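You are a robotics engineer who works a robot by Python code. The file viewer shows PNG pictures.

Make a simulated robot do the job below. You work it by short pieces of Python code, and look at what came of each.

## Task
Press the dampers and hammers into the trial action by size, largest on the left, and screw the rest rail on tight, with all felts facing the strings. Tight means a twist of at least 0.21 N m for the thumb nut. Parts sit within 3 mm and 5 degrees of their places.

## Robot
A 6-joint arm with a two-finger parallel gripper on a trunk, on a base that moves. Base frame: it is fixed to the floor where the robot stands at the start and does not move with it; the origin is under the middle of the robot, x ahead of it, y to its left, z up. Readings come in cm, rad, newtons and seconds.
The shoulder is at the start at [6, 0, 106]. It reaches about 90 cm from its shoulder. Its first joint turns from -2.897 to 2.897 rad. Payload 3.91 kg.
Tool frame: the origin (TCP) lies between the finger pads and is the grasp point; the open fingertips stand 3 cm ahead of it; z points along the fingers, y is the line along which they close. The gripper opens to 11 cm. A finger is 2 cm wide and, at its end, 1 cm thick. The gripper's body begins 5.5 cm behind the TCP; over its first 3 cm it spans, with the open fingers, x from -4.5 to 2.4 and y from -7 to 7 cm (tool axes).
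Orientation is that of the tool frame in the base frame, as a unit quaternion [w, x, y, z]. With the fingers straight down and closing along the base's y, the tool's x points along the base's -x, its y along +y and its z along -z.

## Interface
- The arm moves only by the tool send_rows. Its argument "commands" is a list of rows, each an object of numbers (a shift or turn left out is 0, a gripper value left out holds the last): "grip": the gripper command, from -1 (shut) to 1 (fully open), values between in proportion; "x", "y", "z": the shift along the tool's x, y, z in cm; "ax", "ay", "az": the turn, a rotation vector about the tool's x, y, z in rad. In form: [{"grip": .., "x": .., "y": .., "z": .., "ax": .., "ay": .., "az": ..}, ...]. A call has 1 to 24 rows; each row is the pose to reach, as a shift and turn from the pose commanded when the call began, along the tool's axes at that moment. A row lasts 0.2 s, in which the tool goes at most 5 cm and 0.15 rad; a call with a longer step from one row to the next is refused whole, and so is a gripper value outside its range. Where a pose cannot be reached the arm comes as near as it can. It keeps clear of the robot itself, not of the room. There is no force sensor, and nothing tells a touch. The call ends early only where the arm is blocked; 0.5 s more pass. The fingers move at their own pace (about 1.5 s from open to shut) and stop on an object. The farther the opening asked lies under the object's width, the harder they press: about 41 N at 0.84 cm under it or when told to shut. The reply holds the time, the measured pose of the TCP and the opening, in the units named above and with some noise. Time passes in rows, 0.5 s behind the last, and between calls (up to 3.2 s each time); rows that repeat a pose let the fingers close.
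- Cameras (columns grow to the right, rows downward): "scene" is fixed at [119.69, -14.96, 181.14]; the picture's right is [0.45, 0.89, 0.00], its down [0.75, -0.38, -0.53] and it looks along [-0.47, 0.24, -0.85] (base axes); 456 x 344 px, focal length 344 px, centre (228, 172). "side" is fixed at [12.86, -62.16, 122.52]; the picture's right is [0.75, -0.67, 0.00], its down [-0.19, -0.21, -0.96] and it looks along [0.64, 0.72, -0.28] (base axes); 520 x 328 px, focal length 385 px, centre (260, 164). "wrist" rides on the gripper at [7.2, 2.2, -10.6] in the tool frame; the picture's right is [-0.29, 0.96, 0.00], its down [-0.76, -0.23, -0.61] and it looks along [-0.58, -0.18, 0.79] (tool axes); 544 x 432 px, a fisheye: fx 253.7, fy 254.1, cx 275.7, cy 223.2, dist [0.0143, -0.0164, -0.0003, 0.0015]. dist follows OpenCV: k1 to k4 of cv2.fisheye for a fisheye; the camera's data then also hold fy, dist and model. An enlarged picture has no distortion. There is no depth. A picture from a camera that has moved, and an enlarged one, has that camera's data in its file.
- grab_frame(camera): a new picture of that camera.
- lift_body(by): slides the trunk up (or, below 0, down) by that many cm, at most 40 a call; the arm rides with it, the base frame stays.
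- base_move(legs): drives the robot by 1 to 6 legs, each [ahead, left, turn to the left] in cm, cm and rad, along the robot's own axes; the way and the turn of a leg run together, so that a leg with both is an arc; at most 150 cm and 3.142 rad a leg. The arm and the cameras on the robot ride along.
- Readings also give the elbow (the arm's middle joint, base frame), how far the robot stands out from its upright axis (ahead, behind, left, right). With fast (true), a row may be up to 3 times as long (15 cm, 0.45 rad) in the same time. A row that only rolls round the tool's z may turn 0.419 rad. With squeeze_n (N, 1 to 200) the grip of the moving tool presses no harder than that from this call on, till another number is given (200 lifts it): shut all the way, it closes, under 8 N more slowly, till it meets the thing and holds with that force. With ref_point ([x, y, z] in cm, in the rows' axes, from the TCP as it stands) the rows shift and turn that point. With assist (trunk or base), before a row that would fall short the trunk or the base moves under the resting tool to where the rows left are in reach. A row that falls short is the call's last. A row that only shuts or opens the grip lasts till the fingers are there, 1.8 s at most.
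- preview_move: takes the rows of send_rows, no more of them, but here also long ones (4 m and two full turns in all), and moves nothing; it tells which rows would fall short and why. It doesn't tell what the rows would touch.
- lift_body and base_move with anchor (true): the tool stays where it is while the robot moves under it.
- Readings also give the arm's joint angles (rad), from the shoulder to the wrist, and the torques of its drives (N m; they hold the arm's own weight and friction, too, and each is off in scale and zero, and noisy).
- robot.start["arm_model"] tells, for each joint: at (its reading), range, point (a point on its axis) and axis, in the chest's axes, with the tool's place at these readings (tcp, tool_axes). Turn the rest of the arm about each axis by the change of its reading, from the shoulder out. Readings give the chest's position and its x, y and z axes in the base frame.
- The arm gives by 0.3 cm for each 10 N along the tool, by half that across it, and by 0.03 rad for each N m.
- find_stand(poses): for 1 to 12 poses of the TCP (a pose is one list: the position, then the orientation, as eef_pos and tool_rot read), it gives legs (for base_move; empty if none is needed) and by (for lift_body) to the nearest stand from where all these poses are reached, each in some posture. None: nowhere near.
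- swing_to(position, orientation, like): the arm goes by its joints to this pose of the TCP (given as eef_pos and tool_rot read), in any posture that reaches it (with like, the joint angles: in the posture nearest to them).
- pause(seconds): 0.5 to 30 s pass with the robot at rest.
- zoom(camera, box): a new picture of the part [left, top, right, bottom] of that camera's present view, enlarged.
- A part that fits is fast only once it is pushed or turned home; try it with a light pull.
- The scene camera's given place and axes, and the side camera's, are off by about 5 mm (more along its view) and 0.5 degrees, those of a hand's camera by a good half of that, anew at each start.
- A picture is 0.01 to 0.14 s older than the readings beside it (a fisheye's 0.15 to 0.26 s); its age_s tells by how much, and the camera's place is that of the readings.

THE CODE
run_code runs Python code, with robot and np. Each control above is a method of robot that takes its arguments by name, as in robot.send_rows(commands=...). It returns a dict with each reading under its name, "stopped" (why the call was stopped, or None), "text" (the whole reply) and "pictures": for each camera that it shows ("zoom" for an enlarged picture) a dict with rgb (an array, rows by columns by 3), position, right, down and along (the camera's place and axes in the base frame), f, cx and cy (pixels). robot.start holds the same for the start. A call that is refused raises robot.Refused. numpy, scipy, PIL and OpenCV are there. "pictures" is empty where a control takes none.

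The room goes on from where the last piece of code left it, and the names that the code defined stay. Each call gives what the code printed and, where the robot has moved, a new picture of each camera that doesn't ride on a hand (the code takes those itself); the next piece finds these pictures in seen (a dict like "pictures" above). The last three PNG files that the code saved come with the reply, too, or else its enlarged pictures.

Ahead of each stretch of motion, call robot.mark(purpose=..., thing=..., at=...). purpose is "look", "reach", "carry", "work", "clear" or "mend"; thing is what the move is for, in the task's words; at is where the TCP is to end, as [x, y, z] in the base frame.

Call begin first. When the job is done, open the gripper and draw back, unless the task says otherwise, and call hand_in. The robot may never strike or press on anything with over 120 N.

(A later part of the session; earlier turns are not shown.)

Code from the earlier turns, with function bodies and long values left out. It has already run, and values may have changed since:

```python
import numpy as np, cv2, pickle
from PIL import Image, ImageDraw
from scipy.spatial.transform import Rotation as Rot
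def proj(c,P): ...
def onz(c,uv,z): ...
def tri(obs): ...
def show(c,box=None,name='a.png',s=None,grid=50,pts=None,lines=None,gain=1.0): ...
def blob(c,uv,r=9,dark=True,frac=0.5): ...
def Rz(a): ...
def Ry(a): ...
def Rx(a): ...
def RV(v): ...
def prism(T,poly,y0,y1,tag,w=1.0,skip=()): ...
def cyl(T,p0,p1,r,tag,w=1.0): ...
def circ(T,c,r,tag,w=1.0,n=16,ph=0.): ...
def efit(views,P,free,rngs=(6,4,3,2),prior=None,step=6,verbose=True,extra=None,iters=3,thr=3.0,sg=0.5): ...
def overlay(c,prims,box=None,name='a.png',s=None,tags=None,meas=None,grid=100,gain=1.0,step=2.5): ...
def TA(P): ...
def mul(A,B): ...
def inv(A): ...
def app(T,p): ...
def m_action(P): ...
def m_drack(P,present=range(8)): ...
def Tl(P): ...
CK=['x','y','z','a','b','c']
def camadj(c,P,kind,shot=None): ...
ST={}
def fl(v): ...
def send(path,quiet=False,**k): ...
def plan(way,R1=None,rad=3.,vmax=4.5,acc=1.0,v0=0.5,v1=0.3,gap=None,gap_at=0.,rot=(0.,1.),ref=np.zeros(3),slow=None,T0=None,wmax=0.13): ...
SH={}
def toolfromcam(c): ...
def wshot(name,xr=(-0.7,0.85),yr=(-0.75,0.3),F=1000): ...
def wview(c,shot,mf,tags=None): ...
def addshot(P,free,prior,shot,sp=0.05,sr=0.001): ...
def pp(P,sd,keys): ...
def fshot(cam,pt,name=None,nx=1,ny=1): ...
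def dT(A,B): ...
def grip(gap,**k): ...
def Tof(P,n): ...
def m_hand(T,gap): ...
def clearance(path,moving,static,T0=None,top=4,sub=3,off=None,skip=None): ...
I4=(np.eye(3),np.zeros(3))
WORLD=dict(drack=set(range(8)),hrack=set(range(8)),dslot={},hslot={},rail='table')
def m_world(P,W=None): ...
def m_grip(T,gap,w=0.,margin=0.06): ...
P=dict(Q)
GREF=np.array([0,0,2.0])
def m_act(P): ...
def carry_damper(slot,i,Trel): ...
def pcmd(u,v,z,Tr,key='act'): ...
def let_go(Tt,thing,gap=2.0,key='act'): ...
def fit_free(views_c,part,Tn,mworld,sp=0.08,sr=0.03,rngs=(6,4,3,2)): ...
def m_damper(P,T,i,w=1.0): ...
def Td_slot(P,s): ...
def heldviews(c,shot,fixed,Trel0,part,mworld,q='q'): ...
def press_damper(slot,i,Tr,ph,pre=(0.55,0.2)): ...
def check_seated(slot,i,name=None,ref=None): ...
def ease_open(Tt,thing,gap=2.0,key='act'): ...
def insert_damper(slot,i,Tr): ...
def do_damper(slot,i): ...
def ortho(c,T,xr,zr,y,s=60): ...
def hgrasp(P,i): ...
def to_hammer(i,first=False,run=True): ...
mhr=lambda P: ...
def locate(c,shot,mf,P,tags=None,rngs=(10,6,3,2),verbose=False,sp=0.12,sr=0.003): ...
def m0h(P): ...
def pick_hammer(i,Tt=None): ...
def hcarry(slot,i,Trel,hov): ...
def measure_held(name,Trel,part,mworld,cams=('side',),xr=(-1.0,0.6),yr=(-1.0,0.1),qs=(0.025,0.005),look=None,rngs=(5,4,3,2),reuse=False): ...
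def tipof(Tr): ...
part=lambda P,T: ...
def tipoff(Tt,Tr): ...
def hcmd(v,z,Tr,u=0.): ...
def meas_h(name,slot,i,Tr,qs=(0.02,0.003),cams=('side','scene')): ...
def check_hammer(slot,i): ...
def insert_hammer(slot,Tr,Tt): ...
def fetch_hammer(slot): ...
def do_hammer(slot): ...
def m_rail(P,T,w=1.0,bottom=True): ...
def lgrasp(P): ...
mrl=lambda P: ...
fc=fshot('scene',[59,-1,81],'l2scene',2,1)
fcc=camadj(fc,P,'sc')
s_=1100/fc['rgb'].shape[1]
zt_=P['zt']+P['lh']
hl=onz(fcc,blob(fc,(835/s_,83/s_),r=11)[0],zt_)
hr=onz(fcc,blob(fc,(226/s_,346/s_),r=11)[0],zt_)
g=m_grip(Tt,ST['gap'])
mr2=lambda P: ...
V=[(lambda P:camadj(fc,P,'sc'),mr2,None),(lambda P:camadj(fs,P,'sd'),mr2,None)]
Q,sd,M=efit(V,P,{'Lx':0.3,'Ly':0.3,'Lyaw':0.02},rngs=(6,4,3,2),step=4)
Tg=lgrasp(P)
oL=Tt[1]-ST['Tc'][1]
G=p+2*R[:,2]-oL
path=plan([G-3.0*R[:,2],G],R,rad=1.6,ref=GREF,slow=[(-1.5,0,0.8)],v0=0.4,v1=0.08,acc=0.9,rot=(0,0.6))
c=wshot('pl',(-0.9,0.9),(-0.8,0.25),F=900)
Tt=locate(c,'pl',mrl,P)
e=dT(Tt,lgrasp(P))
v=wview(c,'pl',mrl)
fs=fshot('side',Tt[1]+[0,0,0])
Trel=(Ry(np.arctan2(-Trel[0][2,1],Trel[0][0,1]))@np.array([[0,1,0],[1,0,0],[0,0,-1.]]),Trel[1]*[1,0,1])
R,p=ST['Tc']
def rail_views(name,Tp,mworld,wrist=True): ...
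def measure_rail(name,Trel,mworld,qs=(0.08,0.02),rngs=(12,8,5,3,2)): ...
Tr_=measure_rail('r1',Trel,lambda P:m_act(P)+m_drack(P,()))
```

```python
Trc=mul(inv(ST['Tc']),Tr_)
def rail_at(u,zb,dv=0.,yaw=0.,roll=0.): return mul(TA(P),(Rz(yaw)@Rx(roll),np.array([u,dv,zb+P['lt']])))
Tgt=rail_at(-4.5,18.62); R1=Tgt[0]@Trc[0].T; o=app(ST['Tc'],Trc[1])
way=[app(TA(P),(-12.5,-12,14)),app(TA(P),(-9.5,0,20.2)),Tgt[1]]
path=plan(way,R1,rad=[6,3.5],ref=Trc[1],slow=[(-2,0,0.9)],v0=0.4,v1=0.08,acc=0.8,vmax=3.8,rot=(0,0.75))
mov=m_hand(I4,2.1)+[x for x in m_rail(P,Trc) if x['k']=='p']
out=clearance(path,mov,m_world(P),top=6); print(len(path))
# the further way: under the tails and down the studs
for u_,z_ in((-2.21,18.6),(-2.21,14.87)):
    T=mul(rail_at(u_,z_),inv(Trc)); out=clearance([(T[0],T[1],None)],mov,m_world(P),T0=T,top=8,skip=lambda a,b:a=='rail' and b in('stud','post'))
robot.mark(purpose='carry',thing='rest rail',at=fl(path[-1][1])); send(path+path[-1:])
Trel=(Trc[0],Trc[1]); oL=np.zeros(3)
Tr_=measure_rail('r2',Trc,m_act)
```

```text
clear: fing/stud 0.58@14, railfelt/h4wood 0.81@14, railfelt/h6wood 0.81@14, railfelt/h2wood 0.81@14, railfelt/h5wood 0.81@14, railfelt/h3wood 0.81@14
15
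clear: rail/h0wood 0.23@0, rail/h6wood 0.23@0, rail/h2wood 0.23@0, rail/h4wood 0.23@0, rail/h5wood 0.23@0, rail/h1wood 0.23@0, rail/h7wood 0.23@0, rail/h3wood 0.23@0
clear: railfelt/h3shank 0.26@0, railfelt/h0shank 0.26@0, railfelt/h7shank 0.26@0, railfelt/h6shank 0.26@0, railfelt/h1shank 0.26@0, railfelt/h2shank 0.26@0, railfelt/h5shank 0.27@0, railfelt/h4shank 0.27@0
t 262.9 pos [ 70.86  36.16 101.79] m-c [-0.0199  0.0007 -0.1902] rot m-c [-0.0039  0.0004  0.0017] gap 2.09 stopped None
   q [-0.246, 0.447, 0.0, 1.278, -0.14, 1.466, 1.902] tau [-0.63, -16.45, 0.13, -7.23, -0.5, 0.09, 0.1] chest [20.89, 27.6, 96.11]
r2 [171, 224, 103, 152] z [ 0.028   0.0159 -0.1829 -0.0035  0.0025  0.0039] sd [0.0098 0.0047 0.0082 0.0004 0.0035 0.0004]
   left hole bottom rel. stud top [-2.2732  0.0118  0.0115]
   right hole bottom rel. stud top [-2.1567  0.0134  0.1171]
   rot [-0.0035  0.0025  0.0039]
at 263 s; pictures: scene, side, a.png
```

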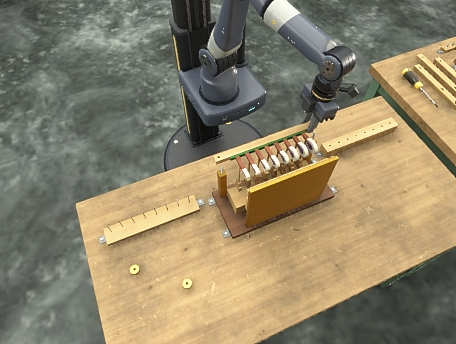

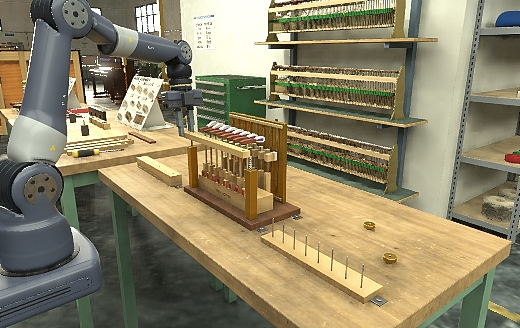

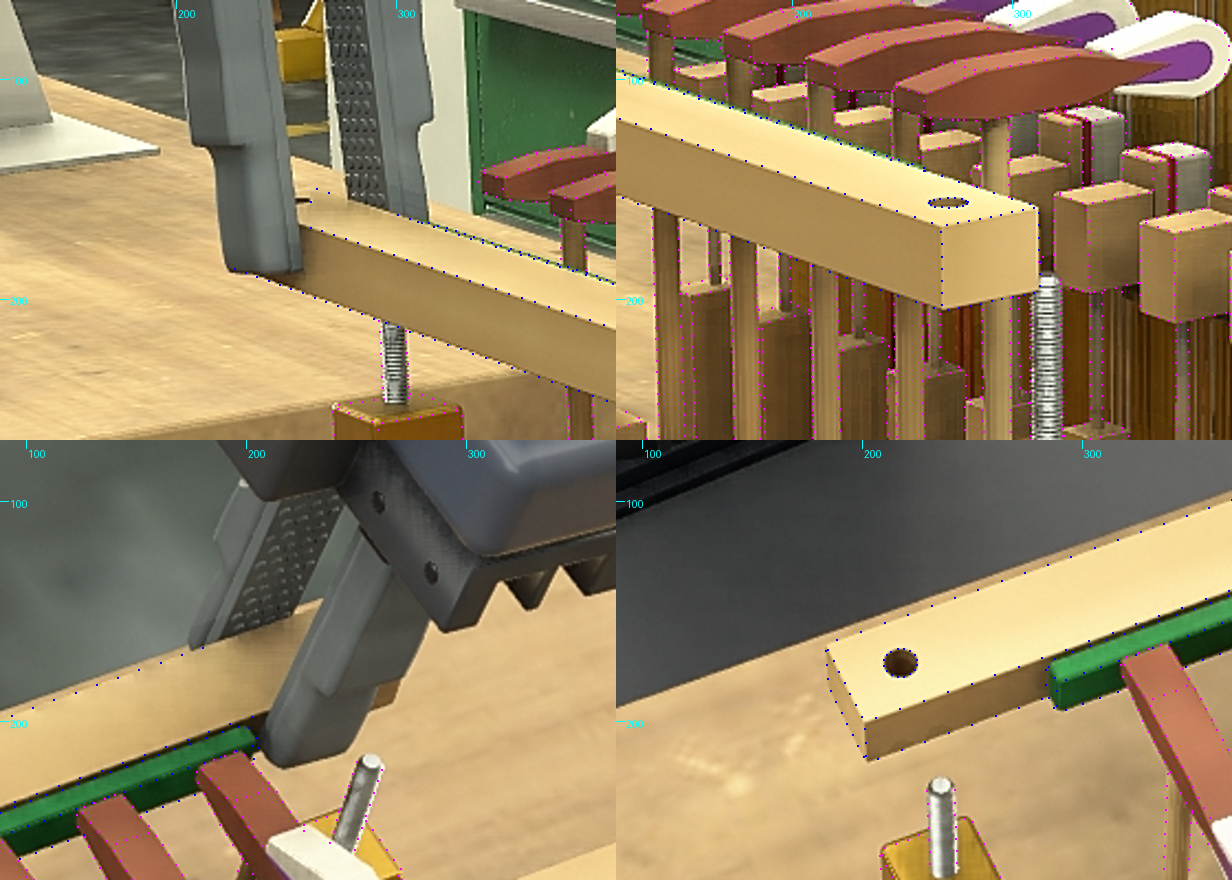

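```python
def rail_cmd(T,zoff,roll,yaw,xy=(0.02,0.01)):
    """command for the rail at T, allowing for the errors seen (about the grip)"""
    g=np.array([0,13.5,-0.6]); R=TA(P)[0]@RV([-roll,0,-yaw])@TA(P)[0].T@T[0]; o=app(T,g)-[xy[0],xy[1],zoff]-R@g
    return mul((R,o),inv(Trc))
er=dict(zoff=-0.175,roll=-0.002,yaw=0.002)
path=[rail_cmd(rail_at(u_,18.42+z_),**er)+(None,) for u_,z_ in((-4.3,0.14),(-3.9,0.19),(-3.35,0.18),(-2.8,0.16),(-2.42,0.14),(-2.26,0.13),(-2.24,0.13))]
send(path)
Tr_=measure_rail('r3',Trc,m_act)
c=SH['r3']; Tt=locate(c,'r3',m_act,P); show(c,None,'b.png')
```

```text
t 264.5 pos [ 73.12  35.97 101.87] m-c [ 0.0042 -0.026  -0.2163] rot m-c [-0.0017 -0.0011  0.0024] gap 2.09 stopped None
   q [-0.23, 0.501, 0.0, 1.194, -0.136, 1.489, 1.888] tau [-0.3, -16.75, 0.04, -7.17, -0.41, 0.11, 0.02] chest [20.89, 27.6, 96.11]
r3 [170, 220, 63, 125] z [-0.0054  0.0132 -0.151  -0.0004 -0.0013  0.0011] sd [0.0098 0.0045 0.0083 0.0004 0.0035 0.0004]
   left hole bottom rel. stud top [-0.0545  0.0031  0.1566]
   right hole bottom rel. stud top [-0.082   0.0044  0.1095]
   rot [ 0.0016 -0.0013 -0.0009]
r3 found 635/770 true-cmd [-0.0234  0.0189 -0.216 ] [-0.0051  0.0033  0.0003]
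at 265 s; pictures: scene, side, a.png, b.png
```

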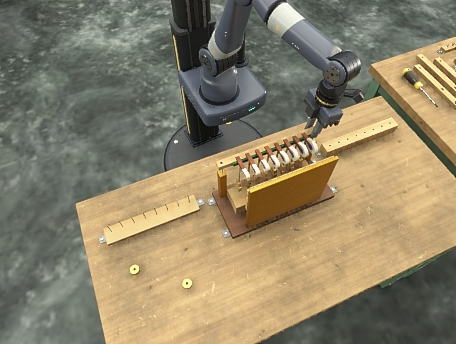

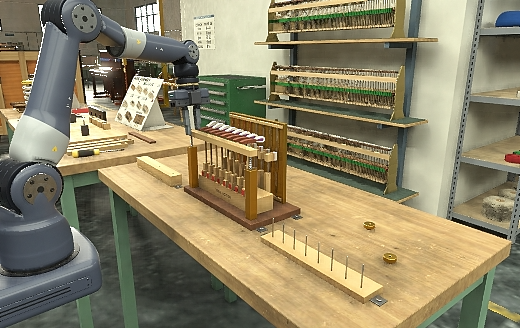

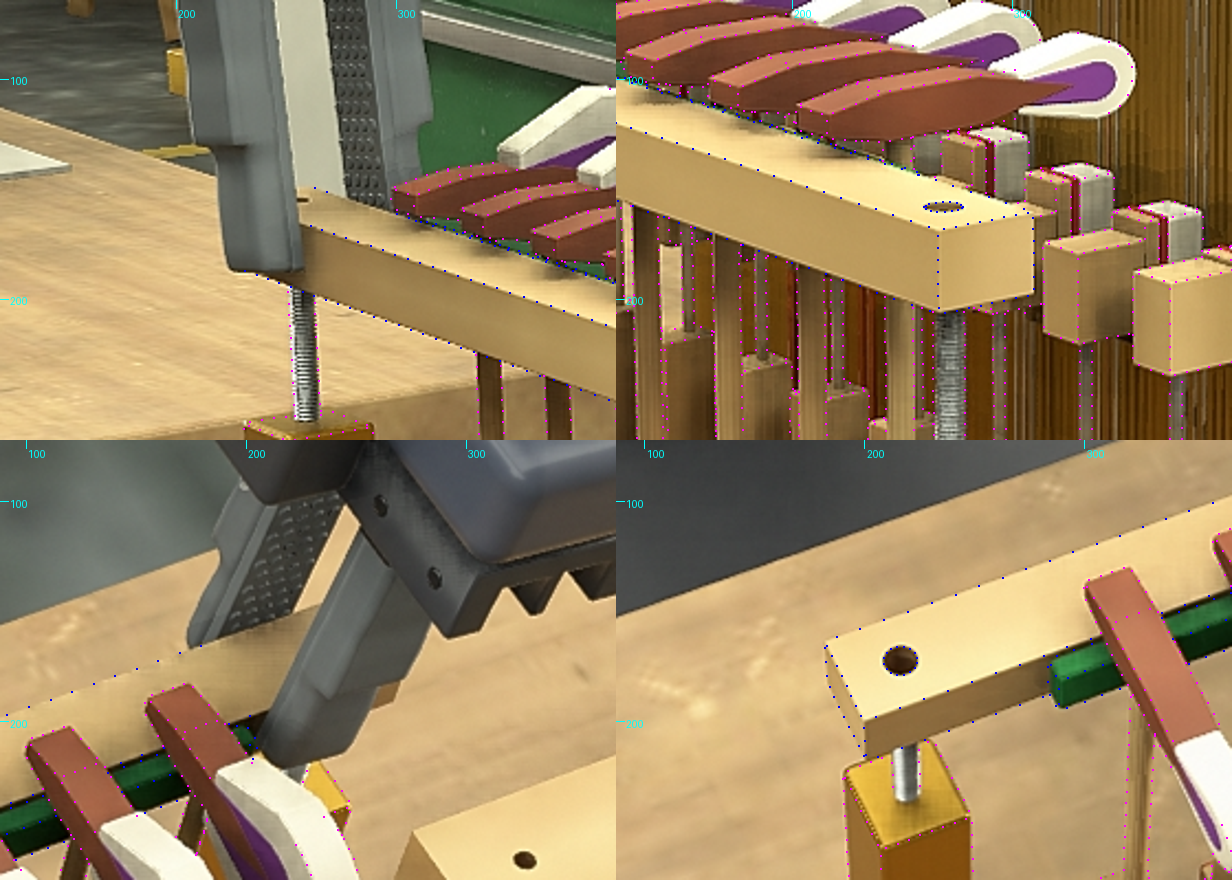

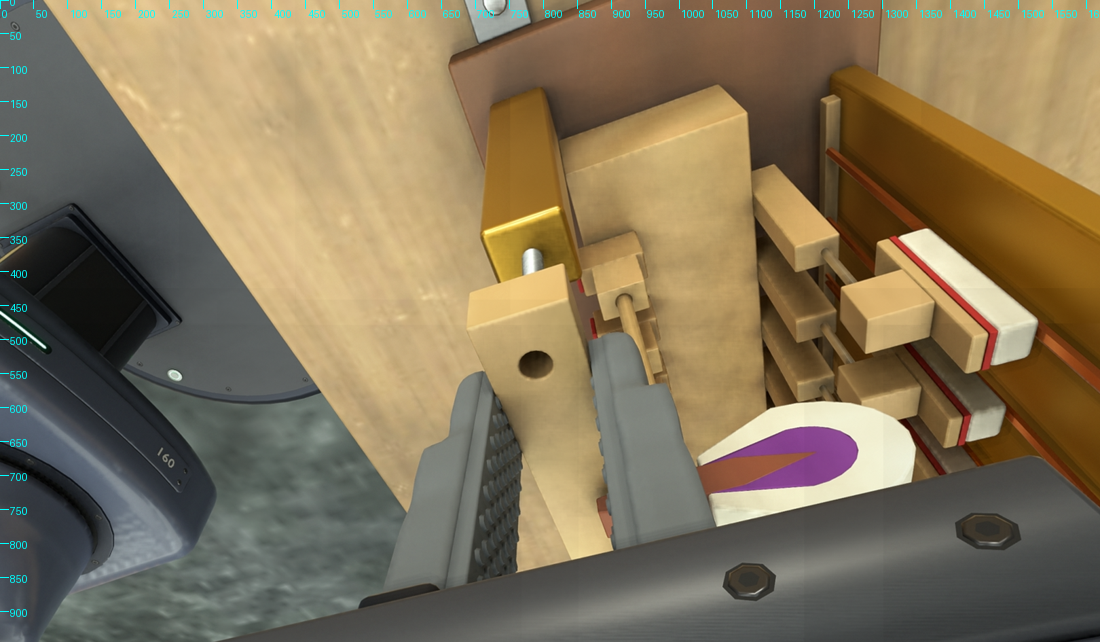

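```python
import inspect
res=measure_rail('r3b',Trc,m_act)
print(res if res is None else type(res))
print(rail_cmd(rail_at(-2.24,18.55),**er))
import dis
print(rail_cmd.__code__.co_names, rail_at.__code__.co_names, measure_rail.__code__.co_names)
print(plan.__doc__, send.__doc__)
```

```text
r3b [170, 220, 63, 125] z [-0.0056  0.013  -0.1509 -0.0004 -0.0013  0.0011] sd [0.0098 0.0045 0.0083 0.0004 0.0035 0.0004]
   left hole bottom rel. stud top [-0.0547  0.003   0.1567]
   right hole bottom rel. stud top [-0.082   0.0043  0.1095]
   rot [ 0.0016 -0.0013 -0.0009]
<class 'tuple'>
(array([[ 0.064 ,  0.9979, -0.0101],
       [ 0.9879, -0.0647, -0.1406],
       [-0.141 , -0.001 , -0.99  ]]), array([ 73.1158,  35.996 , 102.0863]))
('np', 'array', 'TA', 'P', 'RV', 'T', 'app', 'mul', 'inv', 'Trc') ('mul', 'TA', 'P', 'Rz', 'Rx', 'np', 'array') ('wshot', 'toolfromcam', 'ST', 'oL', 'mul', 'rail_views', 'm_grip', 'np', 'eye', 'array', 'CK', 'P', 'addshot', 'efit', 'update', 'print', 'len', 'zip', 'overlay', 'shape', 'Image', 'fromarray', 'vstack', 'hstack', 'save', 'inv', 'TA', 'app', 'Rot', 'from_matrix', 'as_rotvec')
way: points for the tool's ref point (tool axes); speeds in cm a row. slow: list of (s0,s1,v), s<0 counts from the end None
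at 265 s; pictures: a.png
```

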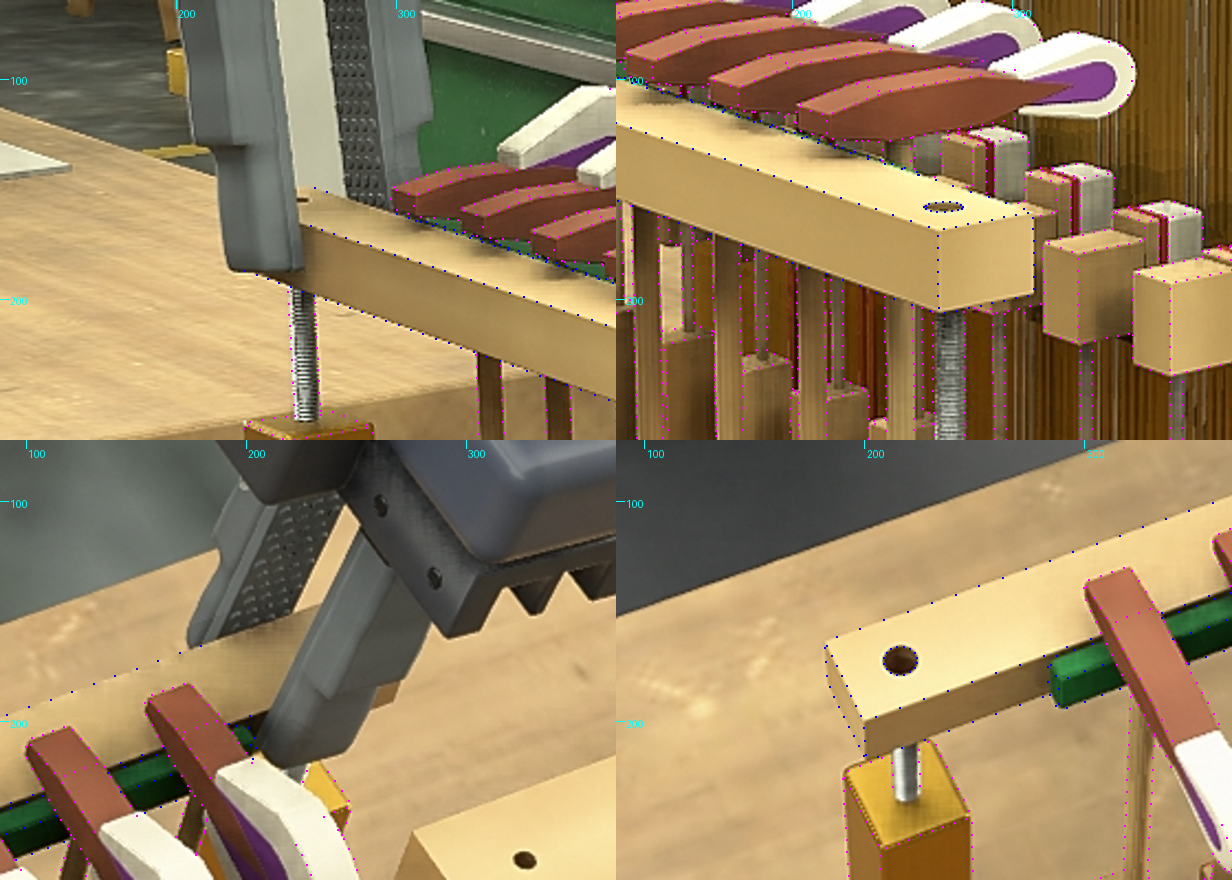

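```python
er=dict(zoff=-0.165,roll=-0.001,yaw=0.0013)
uR=-2.185
Tend=rail_cmd(rail_at(uR,14.87),**er)
robot.mark(purpose='carry',thing='rest rail',at=fl(Tend[1]))
path=[]
for z in [18.52,18.45,18.35,18.22,18.05,17.85,17.70,17.70]:
    T=rail_cmd(rail_at(uR,z),**er); path.append((T[0],T[1],None))
tq0=np.array(ST['r']['joint_torques']) if 'joint_torques' in ST['r'] else None
print([k for k in ST['r'].keys()])
send(path)
res=measure_rail('r4',Trc,m_act)
```

```text
['stopped', 'text', 't', 'eef_pos', 'tool_rot', 'finger_gap', 'joint angles', 'joint torques', 'elbow', "joints allow a turn about the tool's z of", 'trunk travel left (down, up)', 'robot x, y, heading', 'stands out', 'chest position', 'chest axes', 'pictures']
t 266.2 pos [ 73.29  35.93 101.18] m-c [ 0.1195 -0.065  -0.0458] rot m-c [-0.0007 -0.0012  0.0017] gap 2.09 stopped None
   q [-0.227, 0.51, 0.0, 1.208, -0.136, 1.468, 1.888] tau [-0.23, -17.03, 0.28, -7.44, -0.36, 0.08, -0.04] chest [20.89, 27.6, 96.11]
r4 [170, 222, 54, 127] z [ 0.068  -0.0494 -0.1275  0.0002 -0.0019  0.0009] sd [0.0101 0.0046 0.0083 0.0004 0.0035 0.0004]
   left hole bottom rel. stud top [ 0.0735 -0.0602 -0.6807]
   right hole bottom rel. stud top [ 0.0622 -0.0589 -0.7155]
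   rot [ 0.0012 -0.0019 -0.0004]
at 266 s; pictures: scene, side, a.png
```

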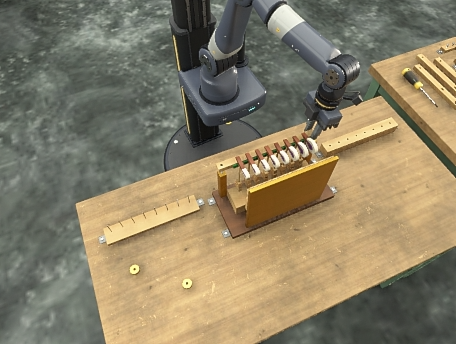

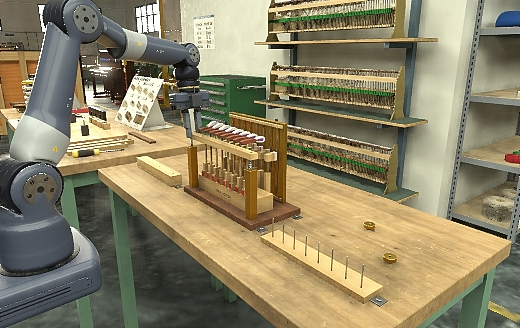

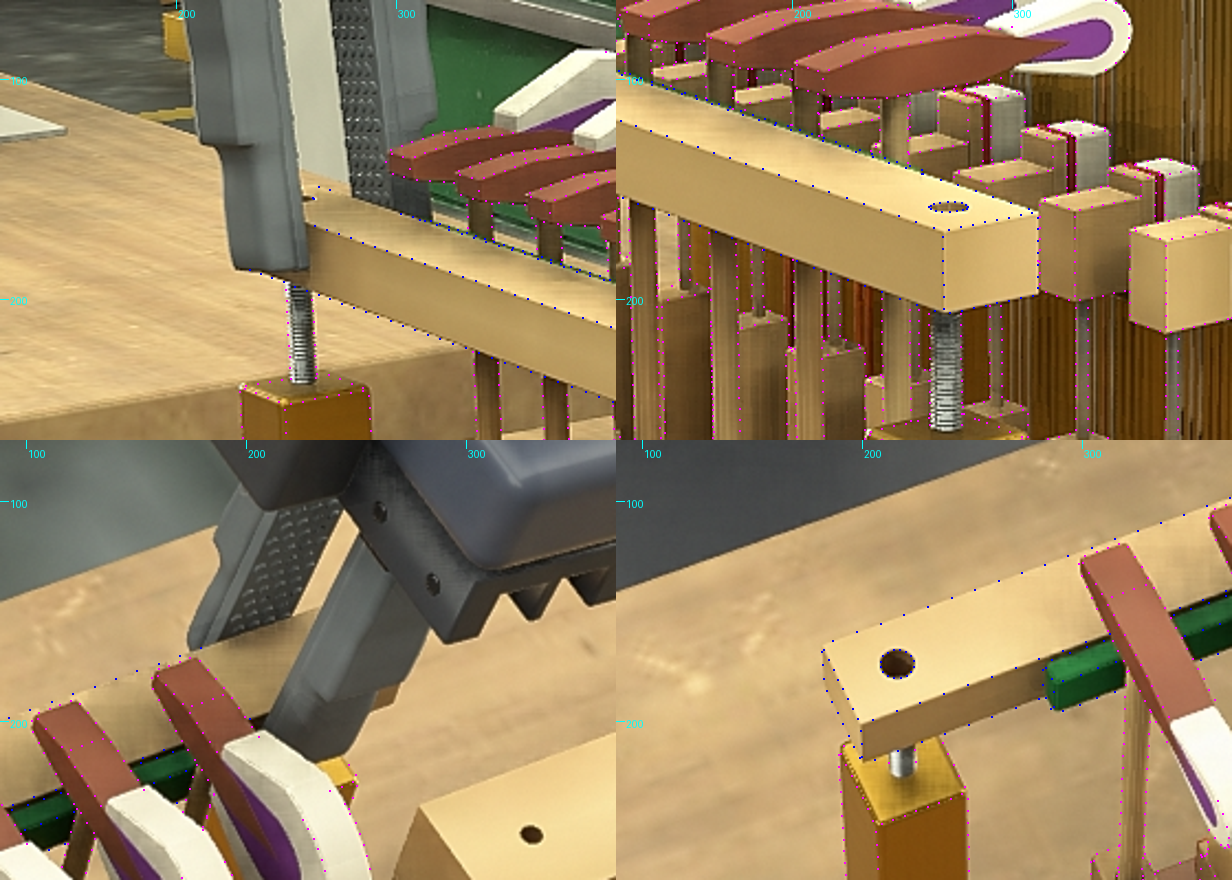

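```python
er=dict(zoff=-0.15,roll=-0.001,yaw=0.0013)
uR=-2.215
path=[]
for z in [17.55,17.25,16.85,16.4,15.95,15.55,15.25,15.03,14.90,14.86]:
    T=rail_cmd(rail_at(uR,z,dv=0.025),**er); path.append((T[0],T[1],None))
send(path)
res=measure_rail('r5',Trc,m_act)
```

```text
t 268.4 pos [73.16 36.   98.45] m-c [ 0.0178 -0.0219  0.0792] rot m-c [-0.0035 -0.0013 -0.0011] gap 2.09 stopped None
   q [-0.23, 0.531, 0.0, 1.26, -0.14, 1.395, 1.901] tau [-0.21, -15.55, 0.16, -7.15, -0.37, 0.16, 0.11] chest [20.88, 27.6, 96.12]
r5 [168, 216, 38, 105] z [ 0.0815 -0.0236 -0.0145 -0.002  -0.0032  0.0008] sd [0.0102 0.0052 0.0087 0.0004 0.0036 0.0004]
   left hole bottom rel. stud top [ 0.0585 -0.0116 -3.4261]
   right hole bottom rel. stud top [ 0.0439 -0.0103 -3.3971]
   rot [-0.001  -0.0032 -0.0005]
at 268 s; pictures: scene, side, a.png
```

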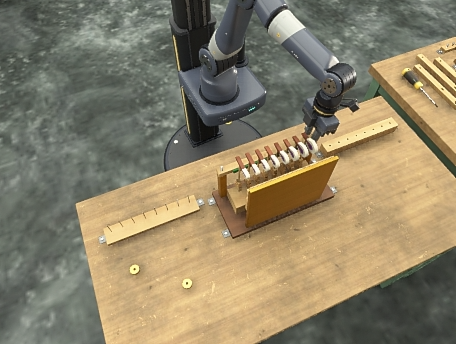

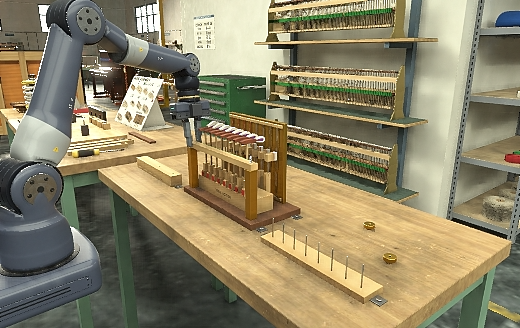

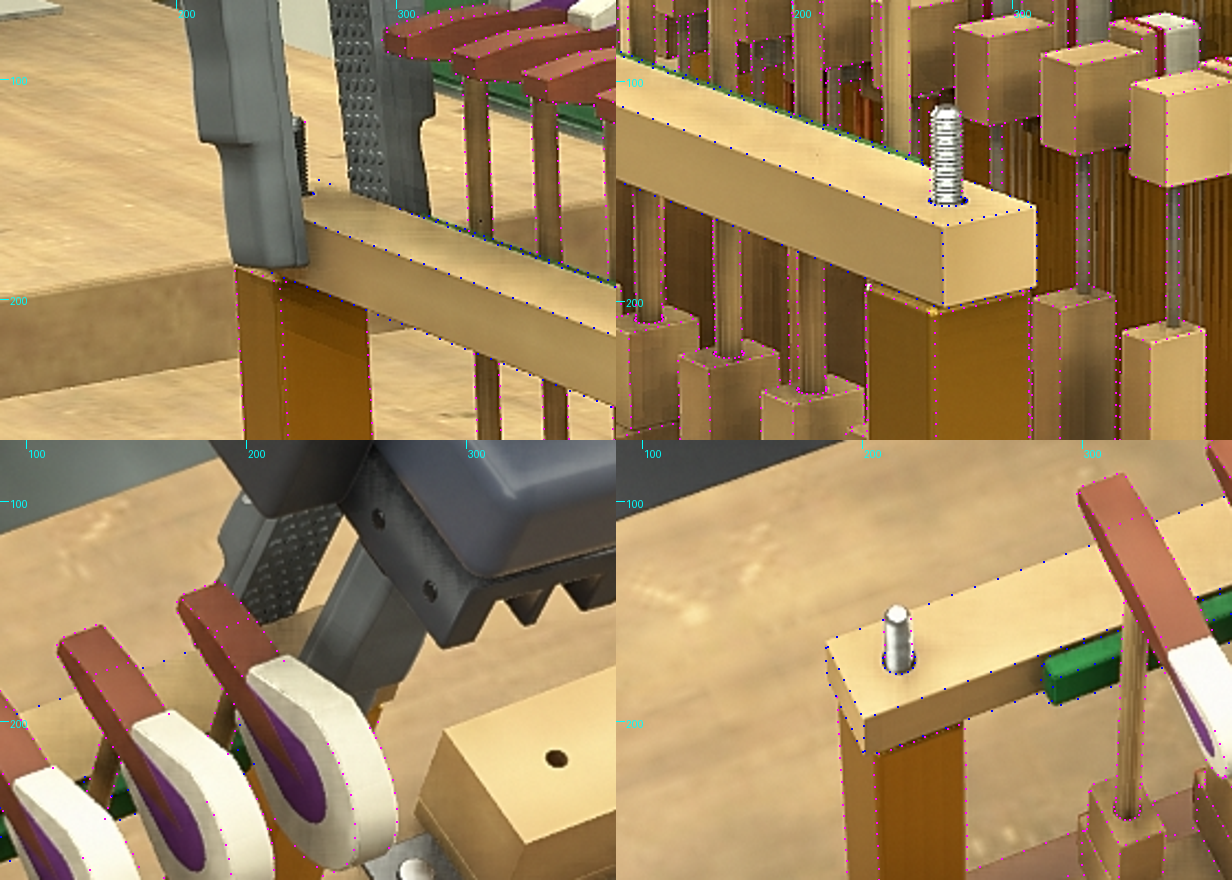

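```python
print(ST['r']['text'])
from PIL import Image
ims=[]
NS={}
for i,pt in enumerate([(91.8,-14.3,80.5),(81.2,-26.2,80.5)]):
    row=[]
    for cam in ['side','scene']:
        c=fshot(cam,np.array(pt),'n%d%s'%(i,cam))
        NS[(i,cam)]=c
        print(cam,c['rgb'].shape,c['f'])
        h,w=c['rgb'].shape[:2]
        ca=camadj(c,P,'sd' if cam=='side' else 'sc')
        uv=np.array(proj(ca,np.array([pt]))).ravel()[:2]
        print(uv)
        r=70
        im=Image.fromarray(c['rgb']).crop((int(uv[0]-r),int(uv[1]-r),int(uv[0]+r),int(uv[1]+r))).resize((560,560),Image.LANCZOS)
        row.append(np.array(im))
    ims.append(np.hstack(row))
Image.fromarray(np.vstack(ims)).save('a.png')
```

```text
t: 268.4
eef_pos: [73.16, 36.0, 98.45]
tool_rot: [0.05, 0.728, 0.682, -0.053]
finger_gap: 2.09
joint angles: [-0.23, 0.531, 0.0, 1.26, -0.14, 1.395, 1.901]
joint torques: [-0.21, -15.55, 0.16, -7.15, -0.37, 0.16, 0.11]
elbow: [42.17, 31.18, 129.06]
joints allow a turn about the tool's z of: [1.047, -4.887]
trunk travel left (down, up): [-40.0, 19.0]
robot x, y, heading: [20.82, 27.7, 0.009]
stands out: [58.4, 29.6, 29.6, 29.6]
chest position: [20.88, 27.6, 96.12]
chest axes: [[1.0, 0.0075, -0.0007], [-0.0075, 1.0, -0.0007], [0.0007, 0.0007, 1.0]]
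side (327, 520, 3) 2308.2
[260. 164.]
scene (344, 456, 3) 2062.2
[228. 172.]
side (327, 520, 3) 2308.2
[260. 164.]
scene (344, 456, 3) 2062.2
[228. 172.]
at 268 s; pictures: a.png
```

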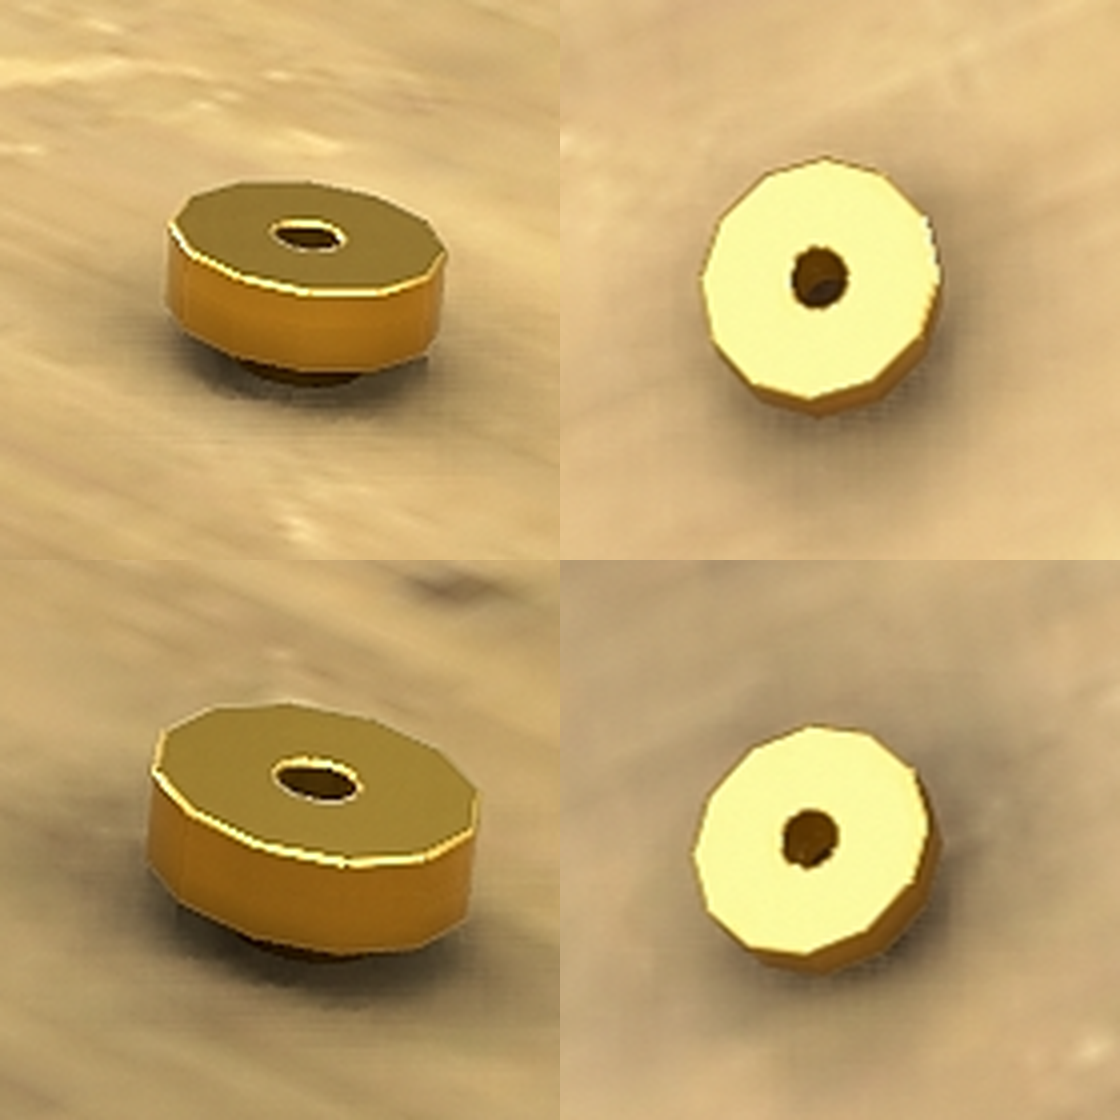

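```python
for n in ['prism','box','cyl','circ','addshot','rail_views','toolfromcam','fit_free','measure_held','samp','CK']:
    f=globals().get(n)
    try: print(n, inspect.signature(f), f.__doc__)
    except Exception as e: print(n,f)
g=m_grip((np.eye(3),np.zeros(3)),2.8)
print(len(g)); 
for x in g[:4]: print(type(x), {k:(np.shape(v) if hasattr(v,'shape') and np.size(v)>9 else v) for k,v in x.items()} if isinstance(x,dict) else x)
print({k:(round(float(v),4)) for k,v in P.items() if np.ndim(v)==0 and not any(ch.isdigit() for ch in k)})
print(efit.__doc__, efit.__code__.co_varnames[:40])
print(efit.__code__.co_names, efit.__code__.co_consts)
```

```text
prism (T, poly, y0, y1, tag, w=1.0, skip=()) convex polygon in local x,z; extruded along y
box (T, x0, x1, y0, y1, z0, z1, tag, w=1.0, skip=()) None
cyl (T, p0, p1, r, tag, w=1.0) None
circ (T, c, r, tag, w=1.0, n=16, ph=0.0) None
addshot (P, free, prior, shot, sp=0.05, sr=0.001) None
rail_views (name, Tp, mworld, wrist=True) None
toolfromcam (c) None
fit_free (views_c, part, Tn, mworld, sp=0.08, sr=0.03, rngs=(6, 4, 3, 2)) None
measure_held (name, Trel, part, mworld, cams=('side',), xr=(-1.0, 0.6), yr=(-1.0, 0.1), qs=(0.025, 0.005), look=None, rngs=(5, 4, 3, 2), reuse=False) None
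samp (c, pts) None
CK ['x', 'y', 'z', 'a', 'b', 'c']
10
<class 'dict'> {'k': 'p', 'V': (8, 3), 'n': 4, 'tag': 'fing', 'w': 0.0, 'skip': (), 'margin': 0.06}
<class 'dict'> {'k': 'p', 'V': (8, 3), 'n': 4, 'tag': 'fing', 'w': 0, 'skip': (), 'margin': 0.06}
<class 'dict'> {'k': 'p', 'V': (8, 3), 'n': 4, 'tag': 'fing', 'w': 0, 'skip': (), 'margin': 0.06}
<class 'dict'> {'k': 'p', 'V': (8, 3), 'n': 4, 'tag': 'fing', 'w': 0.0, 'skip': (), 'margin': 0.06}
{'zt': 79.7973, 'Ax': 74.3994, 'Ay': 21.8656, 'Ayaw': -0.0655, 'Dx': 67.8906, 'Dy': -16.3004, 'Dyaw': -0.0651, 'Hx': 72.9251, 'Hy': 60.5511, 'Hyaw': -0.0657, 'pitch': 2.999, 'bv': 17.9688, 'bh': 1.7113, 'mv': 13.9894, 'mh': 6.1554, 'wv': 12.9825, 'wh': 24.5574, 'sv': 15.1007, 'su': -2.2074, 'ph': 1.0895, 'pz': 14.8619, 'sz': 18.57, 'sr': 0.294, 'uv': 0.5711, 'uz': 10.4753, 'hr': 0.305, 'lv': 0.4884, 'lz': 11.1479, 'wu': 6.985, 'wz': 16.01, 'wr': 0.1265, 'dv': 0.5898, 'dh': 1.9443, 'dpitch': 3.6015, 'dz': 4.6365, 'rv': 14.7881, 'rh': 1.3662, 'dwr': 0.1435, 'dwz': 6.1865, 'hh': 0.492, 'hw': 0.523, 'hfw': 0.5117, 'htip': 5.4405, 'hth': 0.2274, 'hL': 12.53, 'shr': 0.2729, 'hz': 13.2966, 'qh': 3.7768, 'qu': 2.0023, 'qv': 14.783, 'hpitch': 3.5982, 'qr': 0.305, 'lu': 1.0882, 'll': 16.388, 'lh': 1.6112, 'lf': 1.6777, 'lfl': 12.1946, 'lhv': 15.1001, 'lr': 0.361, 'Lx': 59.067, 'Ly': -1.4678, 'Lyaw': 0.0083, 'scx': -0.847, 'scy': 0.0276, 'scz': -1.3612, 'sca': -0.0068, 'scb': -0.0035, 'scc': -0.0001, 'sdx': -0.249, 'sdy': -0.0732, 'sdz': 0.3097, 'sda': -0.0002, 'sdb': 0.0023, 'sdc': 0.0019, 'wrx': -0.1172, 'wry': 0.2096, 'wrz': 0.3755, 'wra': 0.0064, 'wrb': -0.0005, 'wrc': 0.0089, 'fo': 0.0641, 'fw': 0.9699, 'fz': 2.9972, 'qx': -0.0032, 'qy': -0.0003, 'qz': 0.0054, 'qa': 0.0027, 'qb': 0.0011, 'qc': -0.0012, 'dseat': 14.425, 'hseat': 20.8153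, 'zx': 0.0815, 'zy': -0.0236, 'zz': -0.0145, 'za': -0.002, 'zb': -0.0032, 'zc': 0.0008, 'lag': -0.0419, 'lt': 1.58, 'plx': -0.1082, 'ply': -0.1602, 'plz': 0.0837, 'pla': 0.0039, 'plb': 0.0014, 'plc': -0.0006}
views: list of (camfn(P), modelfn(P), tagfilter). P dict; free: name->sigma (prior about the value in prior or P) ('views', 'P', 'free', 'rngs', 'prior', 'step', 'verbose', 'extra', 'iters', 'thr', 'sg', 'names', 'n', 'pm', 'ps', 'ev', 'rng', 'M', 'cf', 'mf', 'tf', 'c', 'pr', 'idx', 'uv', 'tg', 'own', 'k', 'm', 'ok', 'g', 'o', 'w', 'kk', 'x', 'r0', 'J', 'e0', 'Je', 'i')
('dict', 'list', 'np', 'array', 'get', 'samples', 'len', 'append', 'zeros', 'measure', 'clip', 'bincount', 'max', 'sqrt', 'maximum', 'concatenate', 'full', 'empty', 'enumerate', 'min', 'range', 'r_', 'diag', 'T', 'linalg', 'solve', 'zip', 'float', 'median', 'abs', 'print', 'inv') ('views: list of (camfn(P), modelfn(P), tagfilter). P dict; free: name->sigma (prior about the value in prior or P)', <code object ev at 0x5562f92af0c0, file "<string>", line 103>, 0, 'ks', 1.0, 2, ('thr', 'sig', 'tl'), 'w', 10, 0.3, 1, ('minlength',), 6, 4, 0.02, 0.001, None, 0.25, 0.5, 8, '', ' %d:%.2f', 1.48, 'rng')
at 268 s; pictures: none, as the robot has not moved
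```

```python
import dis,io
def showdis(f,maxl=200):
    s=io.StringIO(); 
    out=[]
    for ins in dis.get_instructions(f):
        if ins.opname.startswith(('LOAD_','STORE_')) and ins.argrepr: out.append(('=' if ins.opname.startswith('STORE') else '')+ins.argrepr.replace('NULL + ','').replace(' + NULL','').replace('NULL|self + ',''))
        elif ins.opname.startswith(('BINARY_OP','COMPARE')): out.append(ins.argrepr)
        elif ins.opname.startswith('CALL'): out.append('()')
        elif ins.opname.startswith('BUILD_'): out.append(ins.opname[6:7]+str(ins.arg))
        elif ins.opname=='BINARY_SUBSCR': out.append('[]')
        elif ins.opname=='RETURN_VALUE': out.append('RET')
    print(f.__name__,':',' '.join(out)[:3000]); print()
    for c in f.__code__.co_consts:
        if hasattr(c,'co_code') and c.co_name not in('<listcomp>','<genexpr>','<dictcomp>'):
            out=[]
            for ins in dis.get_instructions(c):
                if ins.opname.startswith(('LOAD_','STORE_')) and ins.argrepr: out.append(('=' if ins.opname.startswith('STORE') else '')+ins.argrepr.replace('NULL + ','').replace(' + NULL',''))
                elif ins.opname.startswith(('BINARY_OP','COMPARE')): out.append(ins.argrepr)
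                elif ins.opname.startswith('CALL'): out.append('()')
                elif ins.opname.startswith('BUILD_'): out.append(ins.opname[6:7]+str(ins.arg))
                elif ins.opname=='BINARY_SUBSCR': out.append('[]')
            print('   inner',c.co_name,':',' '.join(out)[:1200])
for f in [measure_rail,rail_views,camadj,locate,m_grip,prism,cyl,circ,toolfromcam,addshot]:
    showdis(f)
```

```text
measure_rail : wshot name (-0.9, 0.9) (-0.8, 0.25) 900 ('F',) () =c toolfromcam c () =Tn ST 'Tc' [] 0 [] ST 'Tc' [] 1 [] oL + T2 =Tg mul Tg, Trel () =Tp rail_views name Tp mworld () =fx m_grip Tg ST 'gap' [] 0.2 ('margin',) () =g np eye|self 3 () np array|self L0 (0, 13.5, -0.6) () T2 =piv Tp piv T2 <code object <lambda> at 0x7f1f94fbf870, file "code86", line 16> =Tz CK =k 0.0 P 'z' k + M0 =f0 addshot P f0 M0 'z' 0.15 0.01 () Tz g mworld T3 <code object <lambda> at 0x7f1f9507c960, file "code86", line 19> =mf fx f L0 =f <code object <lambda> at 0x7f1f950b33d0, file "code86", line 20> f () mf None T3 =V =f efit V P f0, rngs 4 False f0 k M0 =k, k 0.0 =k ('rngs', 'step', 'verbose', 'prior') () =Q, sd =M P update|self f0 k M0 =k, k Q, k [] =k () print name M m L0 =m len m 0 [] () =m 'z' np array|self f0 k L0 =k, Q k [] =k () 'sd' np array|self f0 k L0 =k, sd k [] =k () () zip V, fx () v c_ L0 =v =c_ overlay v 0 [] P () v 1 [] P () c_ 'rgb' [] shape 1 [] 2 // 140 - c_ 'rgb' [] shape 0 [] 2 // 100 - c_ 'rgb' [] shape 1 [] 2 // 140 + c_ 'rgb' [] shape 0 [] 2 // 100 + L4 None 2.2 5 ('s', 'step') () =ims =v =c_ Image fromarray|self np vstack|self np hstack|self ims None 2 i L0 =i np array|self i () =i () np hstack|self ims 2 None i L0 =i np array|self i () =i () L2 () () save|self 'a.png' () Tz P () =T mul inv TA P () () T () =L ((1, 'left'), (-1, 'right')) =s_ =n print '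  ' n 'hole bottom rel. stud top' app L 0 s_ P 'lhv' [] * P 'lt' [] T3 () P 'su' [] s_ P 'sv' [] * 18.42 L3 - () print '   rot' Rot from_matrix|self L 0 [] () as_rotvec|self () () T RET =f =k =k =m =k =k =c_ =v =i =i

   inner <lambda> : mul mul mul Tp piv () Tof P 'z' () () inv piv () ()
   inner <lambda> : mworld P () x L0 =x dict x 0 ('w',) () =x m_rail P Tz P () () + g + =x
   inner <lambda> : f T1 <code object <lambda> at 0x7f1f9478b780, file "code86", line 20>
rail_views : (1, -1) s_ L0 =s_ app Tp 0 s_ 14.5 * -0.5 T3 () =ends =s_ L0 =fx ('side', 'scene') =k enumerate ends () =j, e_ fx append|self fshot k, e_ '%s%s%d' name, k j T3 % () () fx RET =s_

camadj : np array|self CK k L0 =k, P kind, k + [] =k () =d dict c () =o kind 'wr' bool(==) Rc c () =R0, c 'position' [] R0, d None 3 @ + =pos, R0 RV d 3 None () @ =R shot shot 'x' + P np array|self CK k L0 =k, P shot, k + [] =k () =e, pos e None 3 + =pos RV e 3 None () R @ =R RV d 3 None () Rc c () @ =R, c 'position' [] d None 3 + =pos pos, o 'position' R T o 'right' o 'down' o 'along' o RET =k =k

locate : CK =k 0.0 P, shot k + M0 =f0 addshot P, f0 M0 shot, sp sr () wview c, shot mf, tags () =v efit v L1 P list f0 () None 3 k M0 =k, k f0, k [] =k (28, 20, 14, 10) verbose, f0 k M0 =k, k 0.0 =k ('rngs', 'verbose', 'prior') () =Q, sd =M efit v L1 Q, f0 rngs, verbose f0 k M0 =k, k 0.0 =k ('rngs', 'verbose', 'prior') () =Q, sd =M P update|self f0 k M0 =k, k Q, k [] =k () tooltrue c, P shot () =Tt len samples v 1 [] P () v 0 [] P () 6 tags () 0 [] () =n print shot 'found %d/%d' len M 0 [] 0 [] () n T2 % 'true-cmd' L3 dT Tt ST 'Tc' [] () () () Tt RET =k =k =k =k

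m_grip : L0 =o (1, -1) =s s, gap 2 / 0.05 + * =y0 o append|self box T -1 1 L3 sorted y0, y0 s 0.95 * + T2 () 0.3 3 'fing' () 'w' w M1 () () o append|self box T -1.05 1.05 L3 sorted y0, y0 s 1.5 * + T2 () -4.6 0.5 'fing' () 'w' 0 M1 () () o append|self box T -1.3 1.3 L3 sorted y0, y0 s 1.7 * + T2 () -6.2 -4.5 'fing' () 'w' 0 M1 () () o =p, margin p 'margin' box T -2.3 2.3 -6.4 6.4 -8.5 -6.0 'body' 0 ('w',) () box T -4.5 -2.4 -2 2 -10.5 -5.5 'body' 0 ('w',) () box T -2.6 2.6 -6.6 6.6 -12.5 -8.5 'body' 0 ('w',) () cyl T (0, 0, -12) (0, 0, -26) 4.3 'body' 0 ('w',) () L4 =b b =p 0.1 p 'margin' o, b + RET

prism : T =R, t np asarray|self poly float () =poly len poly () =n np empty|self 2 n * 3 T2 () =V, poly None None S2 0 T2 [] V None n S2 0 T2 V, n None S2 0 T2 poly None None S2 1 T2 [] V None n S2 2 T2 V, n None S2 2 T2 y0, V None n S2 1 T2 y1, V n None S2 1 T2 dict 'p' V, R T @ t + n, tag w, skip ('k', 'V', 'n', 'tag', 'w', 'skip') () RET

cyl : T =R, t dict 'c' R np asarray|self p0 float () @ t + R np asarray|self p1 float () @ t + r, tag w ('k', 'a', 'b', 'r', 'tag', 'w') () RET

circ : T =R, t np arange|self n () 2 * np pi * n / ph + =a, r np cos|self np pi n / () 0.5 ** / =rr dict 'o' np c_ rr np cos|self a () * rr np sin|self a () * 0 a * T3 [] c + R T @ t + tag, w ('k', 'V', 'tag', 'w') () RET

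toolfromcam : Rc c () RCAM T @ =R, R c 'position' [] R PCAM @ - T2 RET

addshot : enumerate CK () =j, k P setdefault|self shot, k + 0.0 () j 3 bool(<) sp sr free, shot k + 0.0 prior, shot k +
at 268 s; pictures: none, as the robot has not moved
```

```python
RY2Z=np.array([[1,0,0],[0,0,-1],[0,1,0.]])
def m_nut(P,T,w=1.0,tag='nut'):
    # T: origin at the middle of the collar's underside, z up
    a=(np.arange(12)+0.5)*np.pi/6
    poly=np.c_[P['nR']*np.cos(a),P['nR']*np.sin(a)]
    o=[prism(mul(T,(RY2Z,np.zeros(3))),poly,P['nh0'],P['nh1'],tag,w=w)]
    o.append(cyl(T,(0,0,0),(0,0,P['nh0']),P['nc'],tag+'c',w=w))
    o.append(circ(T,np.array([0,0,P['nh1']+0.001]),P['nr'],tag+'h',w=w*0.5))
    o.append(circ(T,np.array([0,0,0.001]),P['nc'],tag+'b',w=w*0.5))
    return o
P.update(nR=1.42,nh0=0.5,nh1=1.35,nc=0.7,nr=0.32)
# first guess from the holes
for i,(a,b) in enumerate([((308,235),(820-560,277)),((316,780-560),(810-560,838-560))]):
    cs=camadj(NS[(i,'side')],P,'sd'); cc=camadj(NS[(i,'scene')],P,'sc')
    uvs=np.array([260-70+a[0]/4,164-70+a[1]/4]); uvc=np.array([228-70+b[0]/4,172-70+b[1]/4])
    print(tri([(cs,uvs),(cc,uvc)]))
    p=onz(cc,uvc,P['zt']+1.35); print(p)
    P['N%dx'%i],P['N%dy'%i],P['N%dz'%i],P['N%da'%i]=p[0],p[1],0.0,0.0
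def TN(P,i): return (Rz(P['N%da'%i]),np.array([P['N%dx'%i],P['N%dy'%i],P['zt']+P['N%dz'%i]]))
def nviews(NS,idx=(0,1)):
    V=[]
    for i in idx:
        for cam,k in (('side','sd'),('scene','sc')):
            V.append(((lambda c,k:lambda P:camadj(c,P,k))(NS[(i,cam)],k),(lambda i:lambda P:m_nut(P,TN(P,i)))(i),None))
    return V
V=nviews(NS)
best=None
for a0 in (0,0.17,0.35):
    Q=dict(P); Q['N0a']=Q['N1a']=a0
    free={'nR':0.1,'nh0':0.2,'nh1':0.2,'nc':0.2,'nr':0.05}
    for i in (0,1): free.update({'N%dx'%i:0.5,'N%dy'%i:0.5,'N%dz'%i:0.2,'N%da'%i:0.3})
    (Q,sd),M=(lambda r:((r[0],r[1]),r[2]))(efit(V,Q,free,rngs=(8,5,4,3,2,2),step=2,verbose=False))
    print({k:round(Q[k],3) for k in free})
print(sd)
def tile(V,Q,r=60,s=4,name='a.png',ncol=2):
    ims=[]
    for v in V:
        c=v[0](Q); h,w=c['rgb'].shape[:2]
        ims.append(np.array(overlay(c,v[1](Q),[w//2-r,h//2-r,w//2+r,h//2+r],None,s=s,step=3)))
    Image.fromarray(np.vstack([np.hstack(ims[j:j+ncol]) for j in range(0,len(ims),ncol)])).save(name)
tile(V,Q)
```

```text
(array([ 91.8374, -14.525 ,  81.0916]), array([0.0297, 0.0297]))
[ 91.8379 -14.4991  81.1473]
(array([ 81.2685, -26.4382,  81.1706]), array([0.0021, 0.0021]))
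[ 81.2586 -26.439   81.1473]
{'nR': 1.375, 'nh0': 0.391, 'nh1': 1.29, 'nc': 0.58, 'nr': 0.322, 'N0x': 91.804, 'N0y': -14.539, 'N0z': 0.044, 'N0a': -0.213, 'N1x': 81.24, 'N1y': -26.433, 'N1z': 0.061, 'N1a': -0.09}
{'nR': 1.363, 'nh0': 0.383, 'nh1': 1.319, 'nc': 0.613, 'nr': 0.338, 'N0x': 91.806, 'N0y': -14.54, 'N0z': 0.035, 'N0a': 0.318, 'N1x': 81.247, 'N1y': -26.43, 'N1z': 0.064, 'N1a': -0.096}
{'nR': 1.376, 'nh0': 0.399, 'nh1': 1.298, 'nc': 0.617, 'nr': 0.321, 'N0x': 91.804, 'N0y': -14.539, 'N0z': 0.036, 'N0a': 0.309, 'N1x': 81.24, 'N1y': -26.433, 'N1z': 0.053, 'N1a': 0.433}
{'nR': np.float64(0.002053164089917608), 'nh0': np.float64(0.0718993072904441), 'nh1': np.float64(0.07186587540310037), 'nc': np.float64(0.12318118107917464), 'nr': np.float64(0.008356941742322457), 'N0x': np.float64(0.0038675460459163613), 'N0y': np.float64(0.0035439008906285978), 'N0z': np.float64(0.07190030726015238), 'N0a': np.float64(0.021667190188058284), 'N1x': np.float64(0.003882539107491305), 'N1y': np.float64(0.0033308686185108934), 'N1z': np.float64(0.07184487628804322), 'N1a': np.float64(0.012733864213238435)}
at 268 s; pictures: a.png
```

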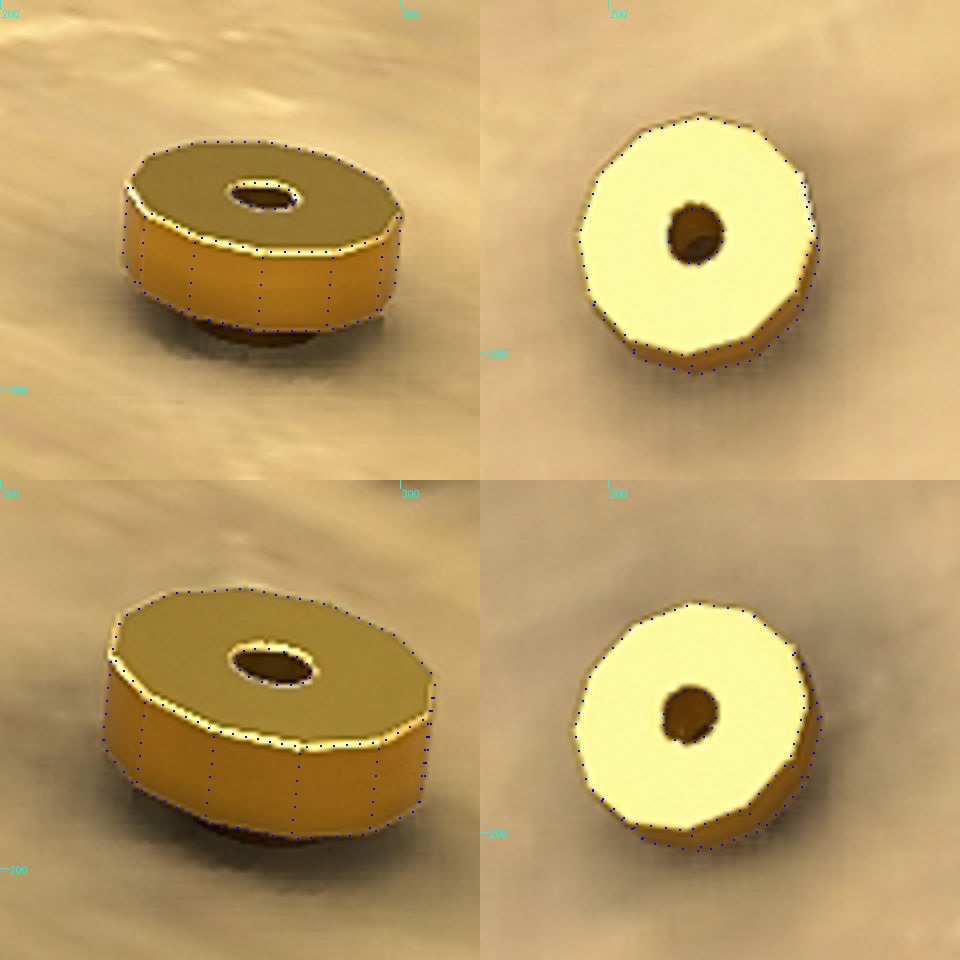

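```python
Q.update(nc=0.85,nh0=0.44,nh1=1.34,N0z=0.0,N1z=0.015)
free['N0z']=0.03; free['N1z']=0.03
(Q,sd),M=(lambda r:((r[0],r[1]),r[2]))(efit(V,Q,free,rngs=(4,3,2,2),step=2,verbose=False))
print({k:round(Q[k],3) for k in free})
tile(V,Q,r=50,s=5)
```

```text
{'nR': 1.375, 'nh0': 0.441, 'nh1': 1.34, 'nc': 0.784, 'nr': 0.321, 'N0x': 91.804, 'N0y': -14.539, 'N0z': -0.006, 'N0a': 0.309, 'N1x': 81.24, 'N1y': -26.433, 'N1z': 0.012, 'N1a': 0.433}
at 268 s; pictures: a.png
```

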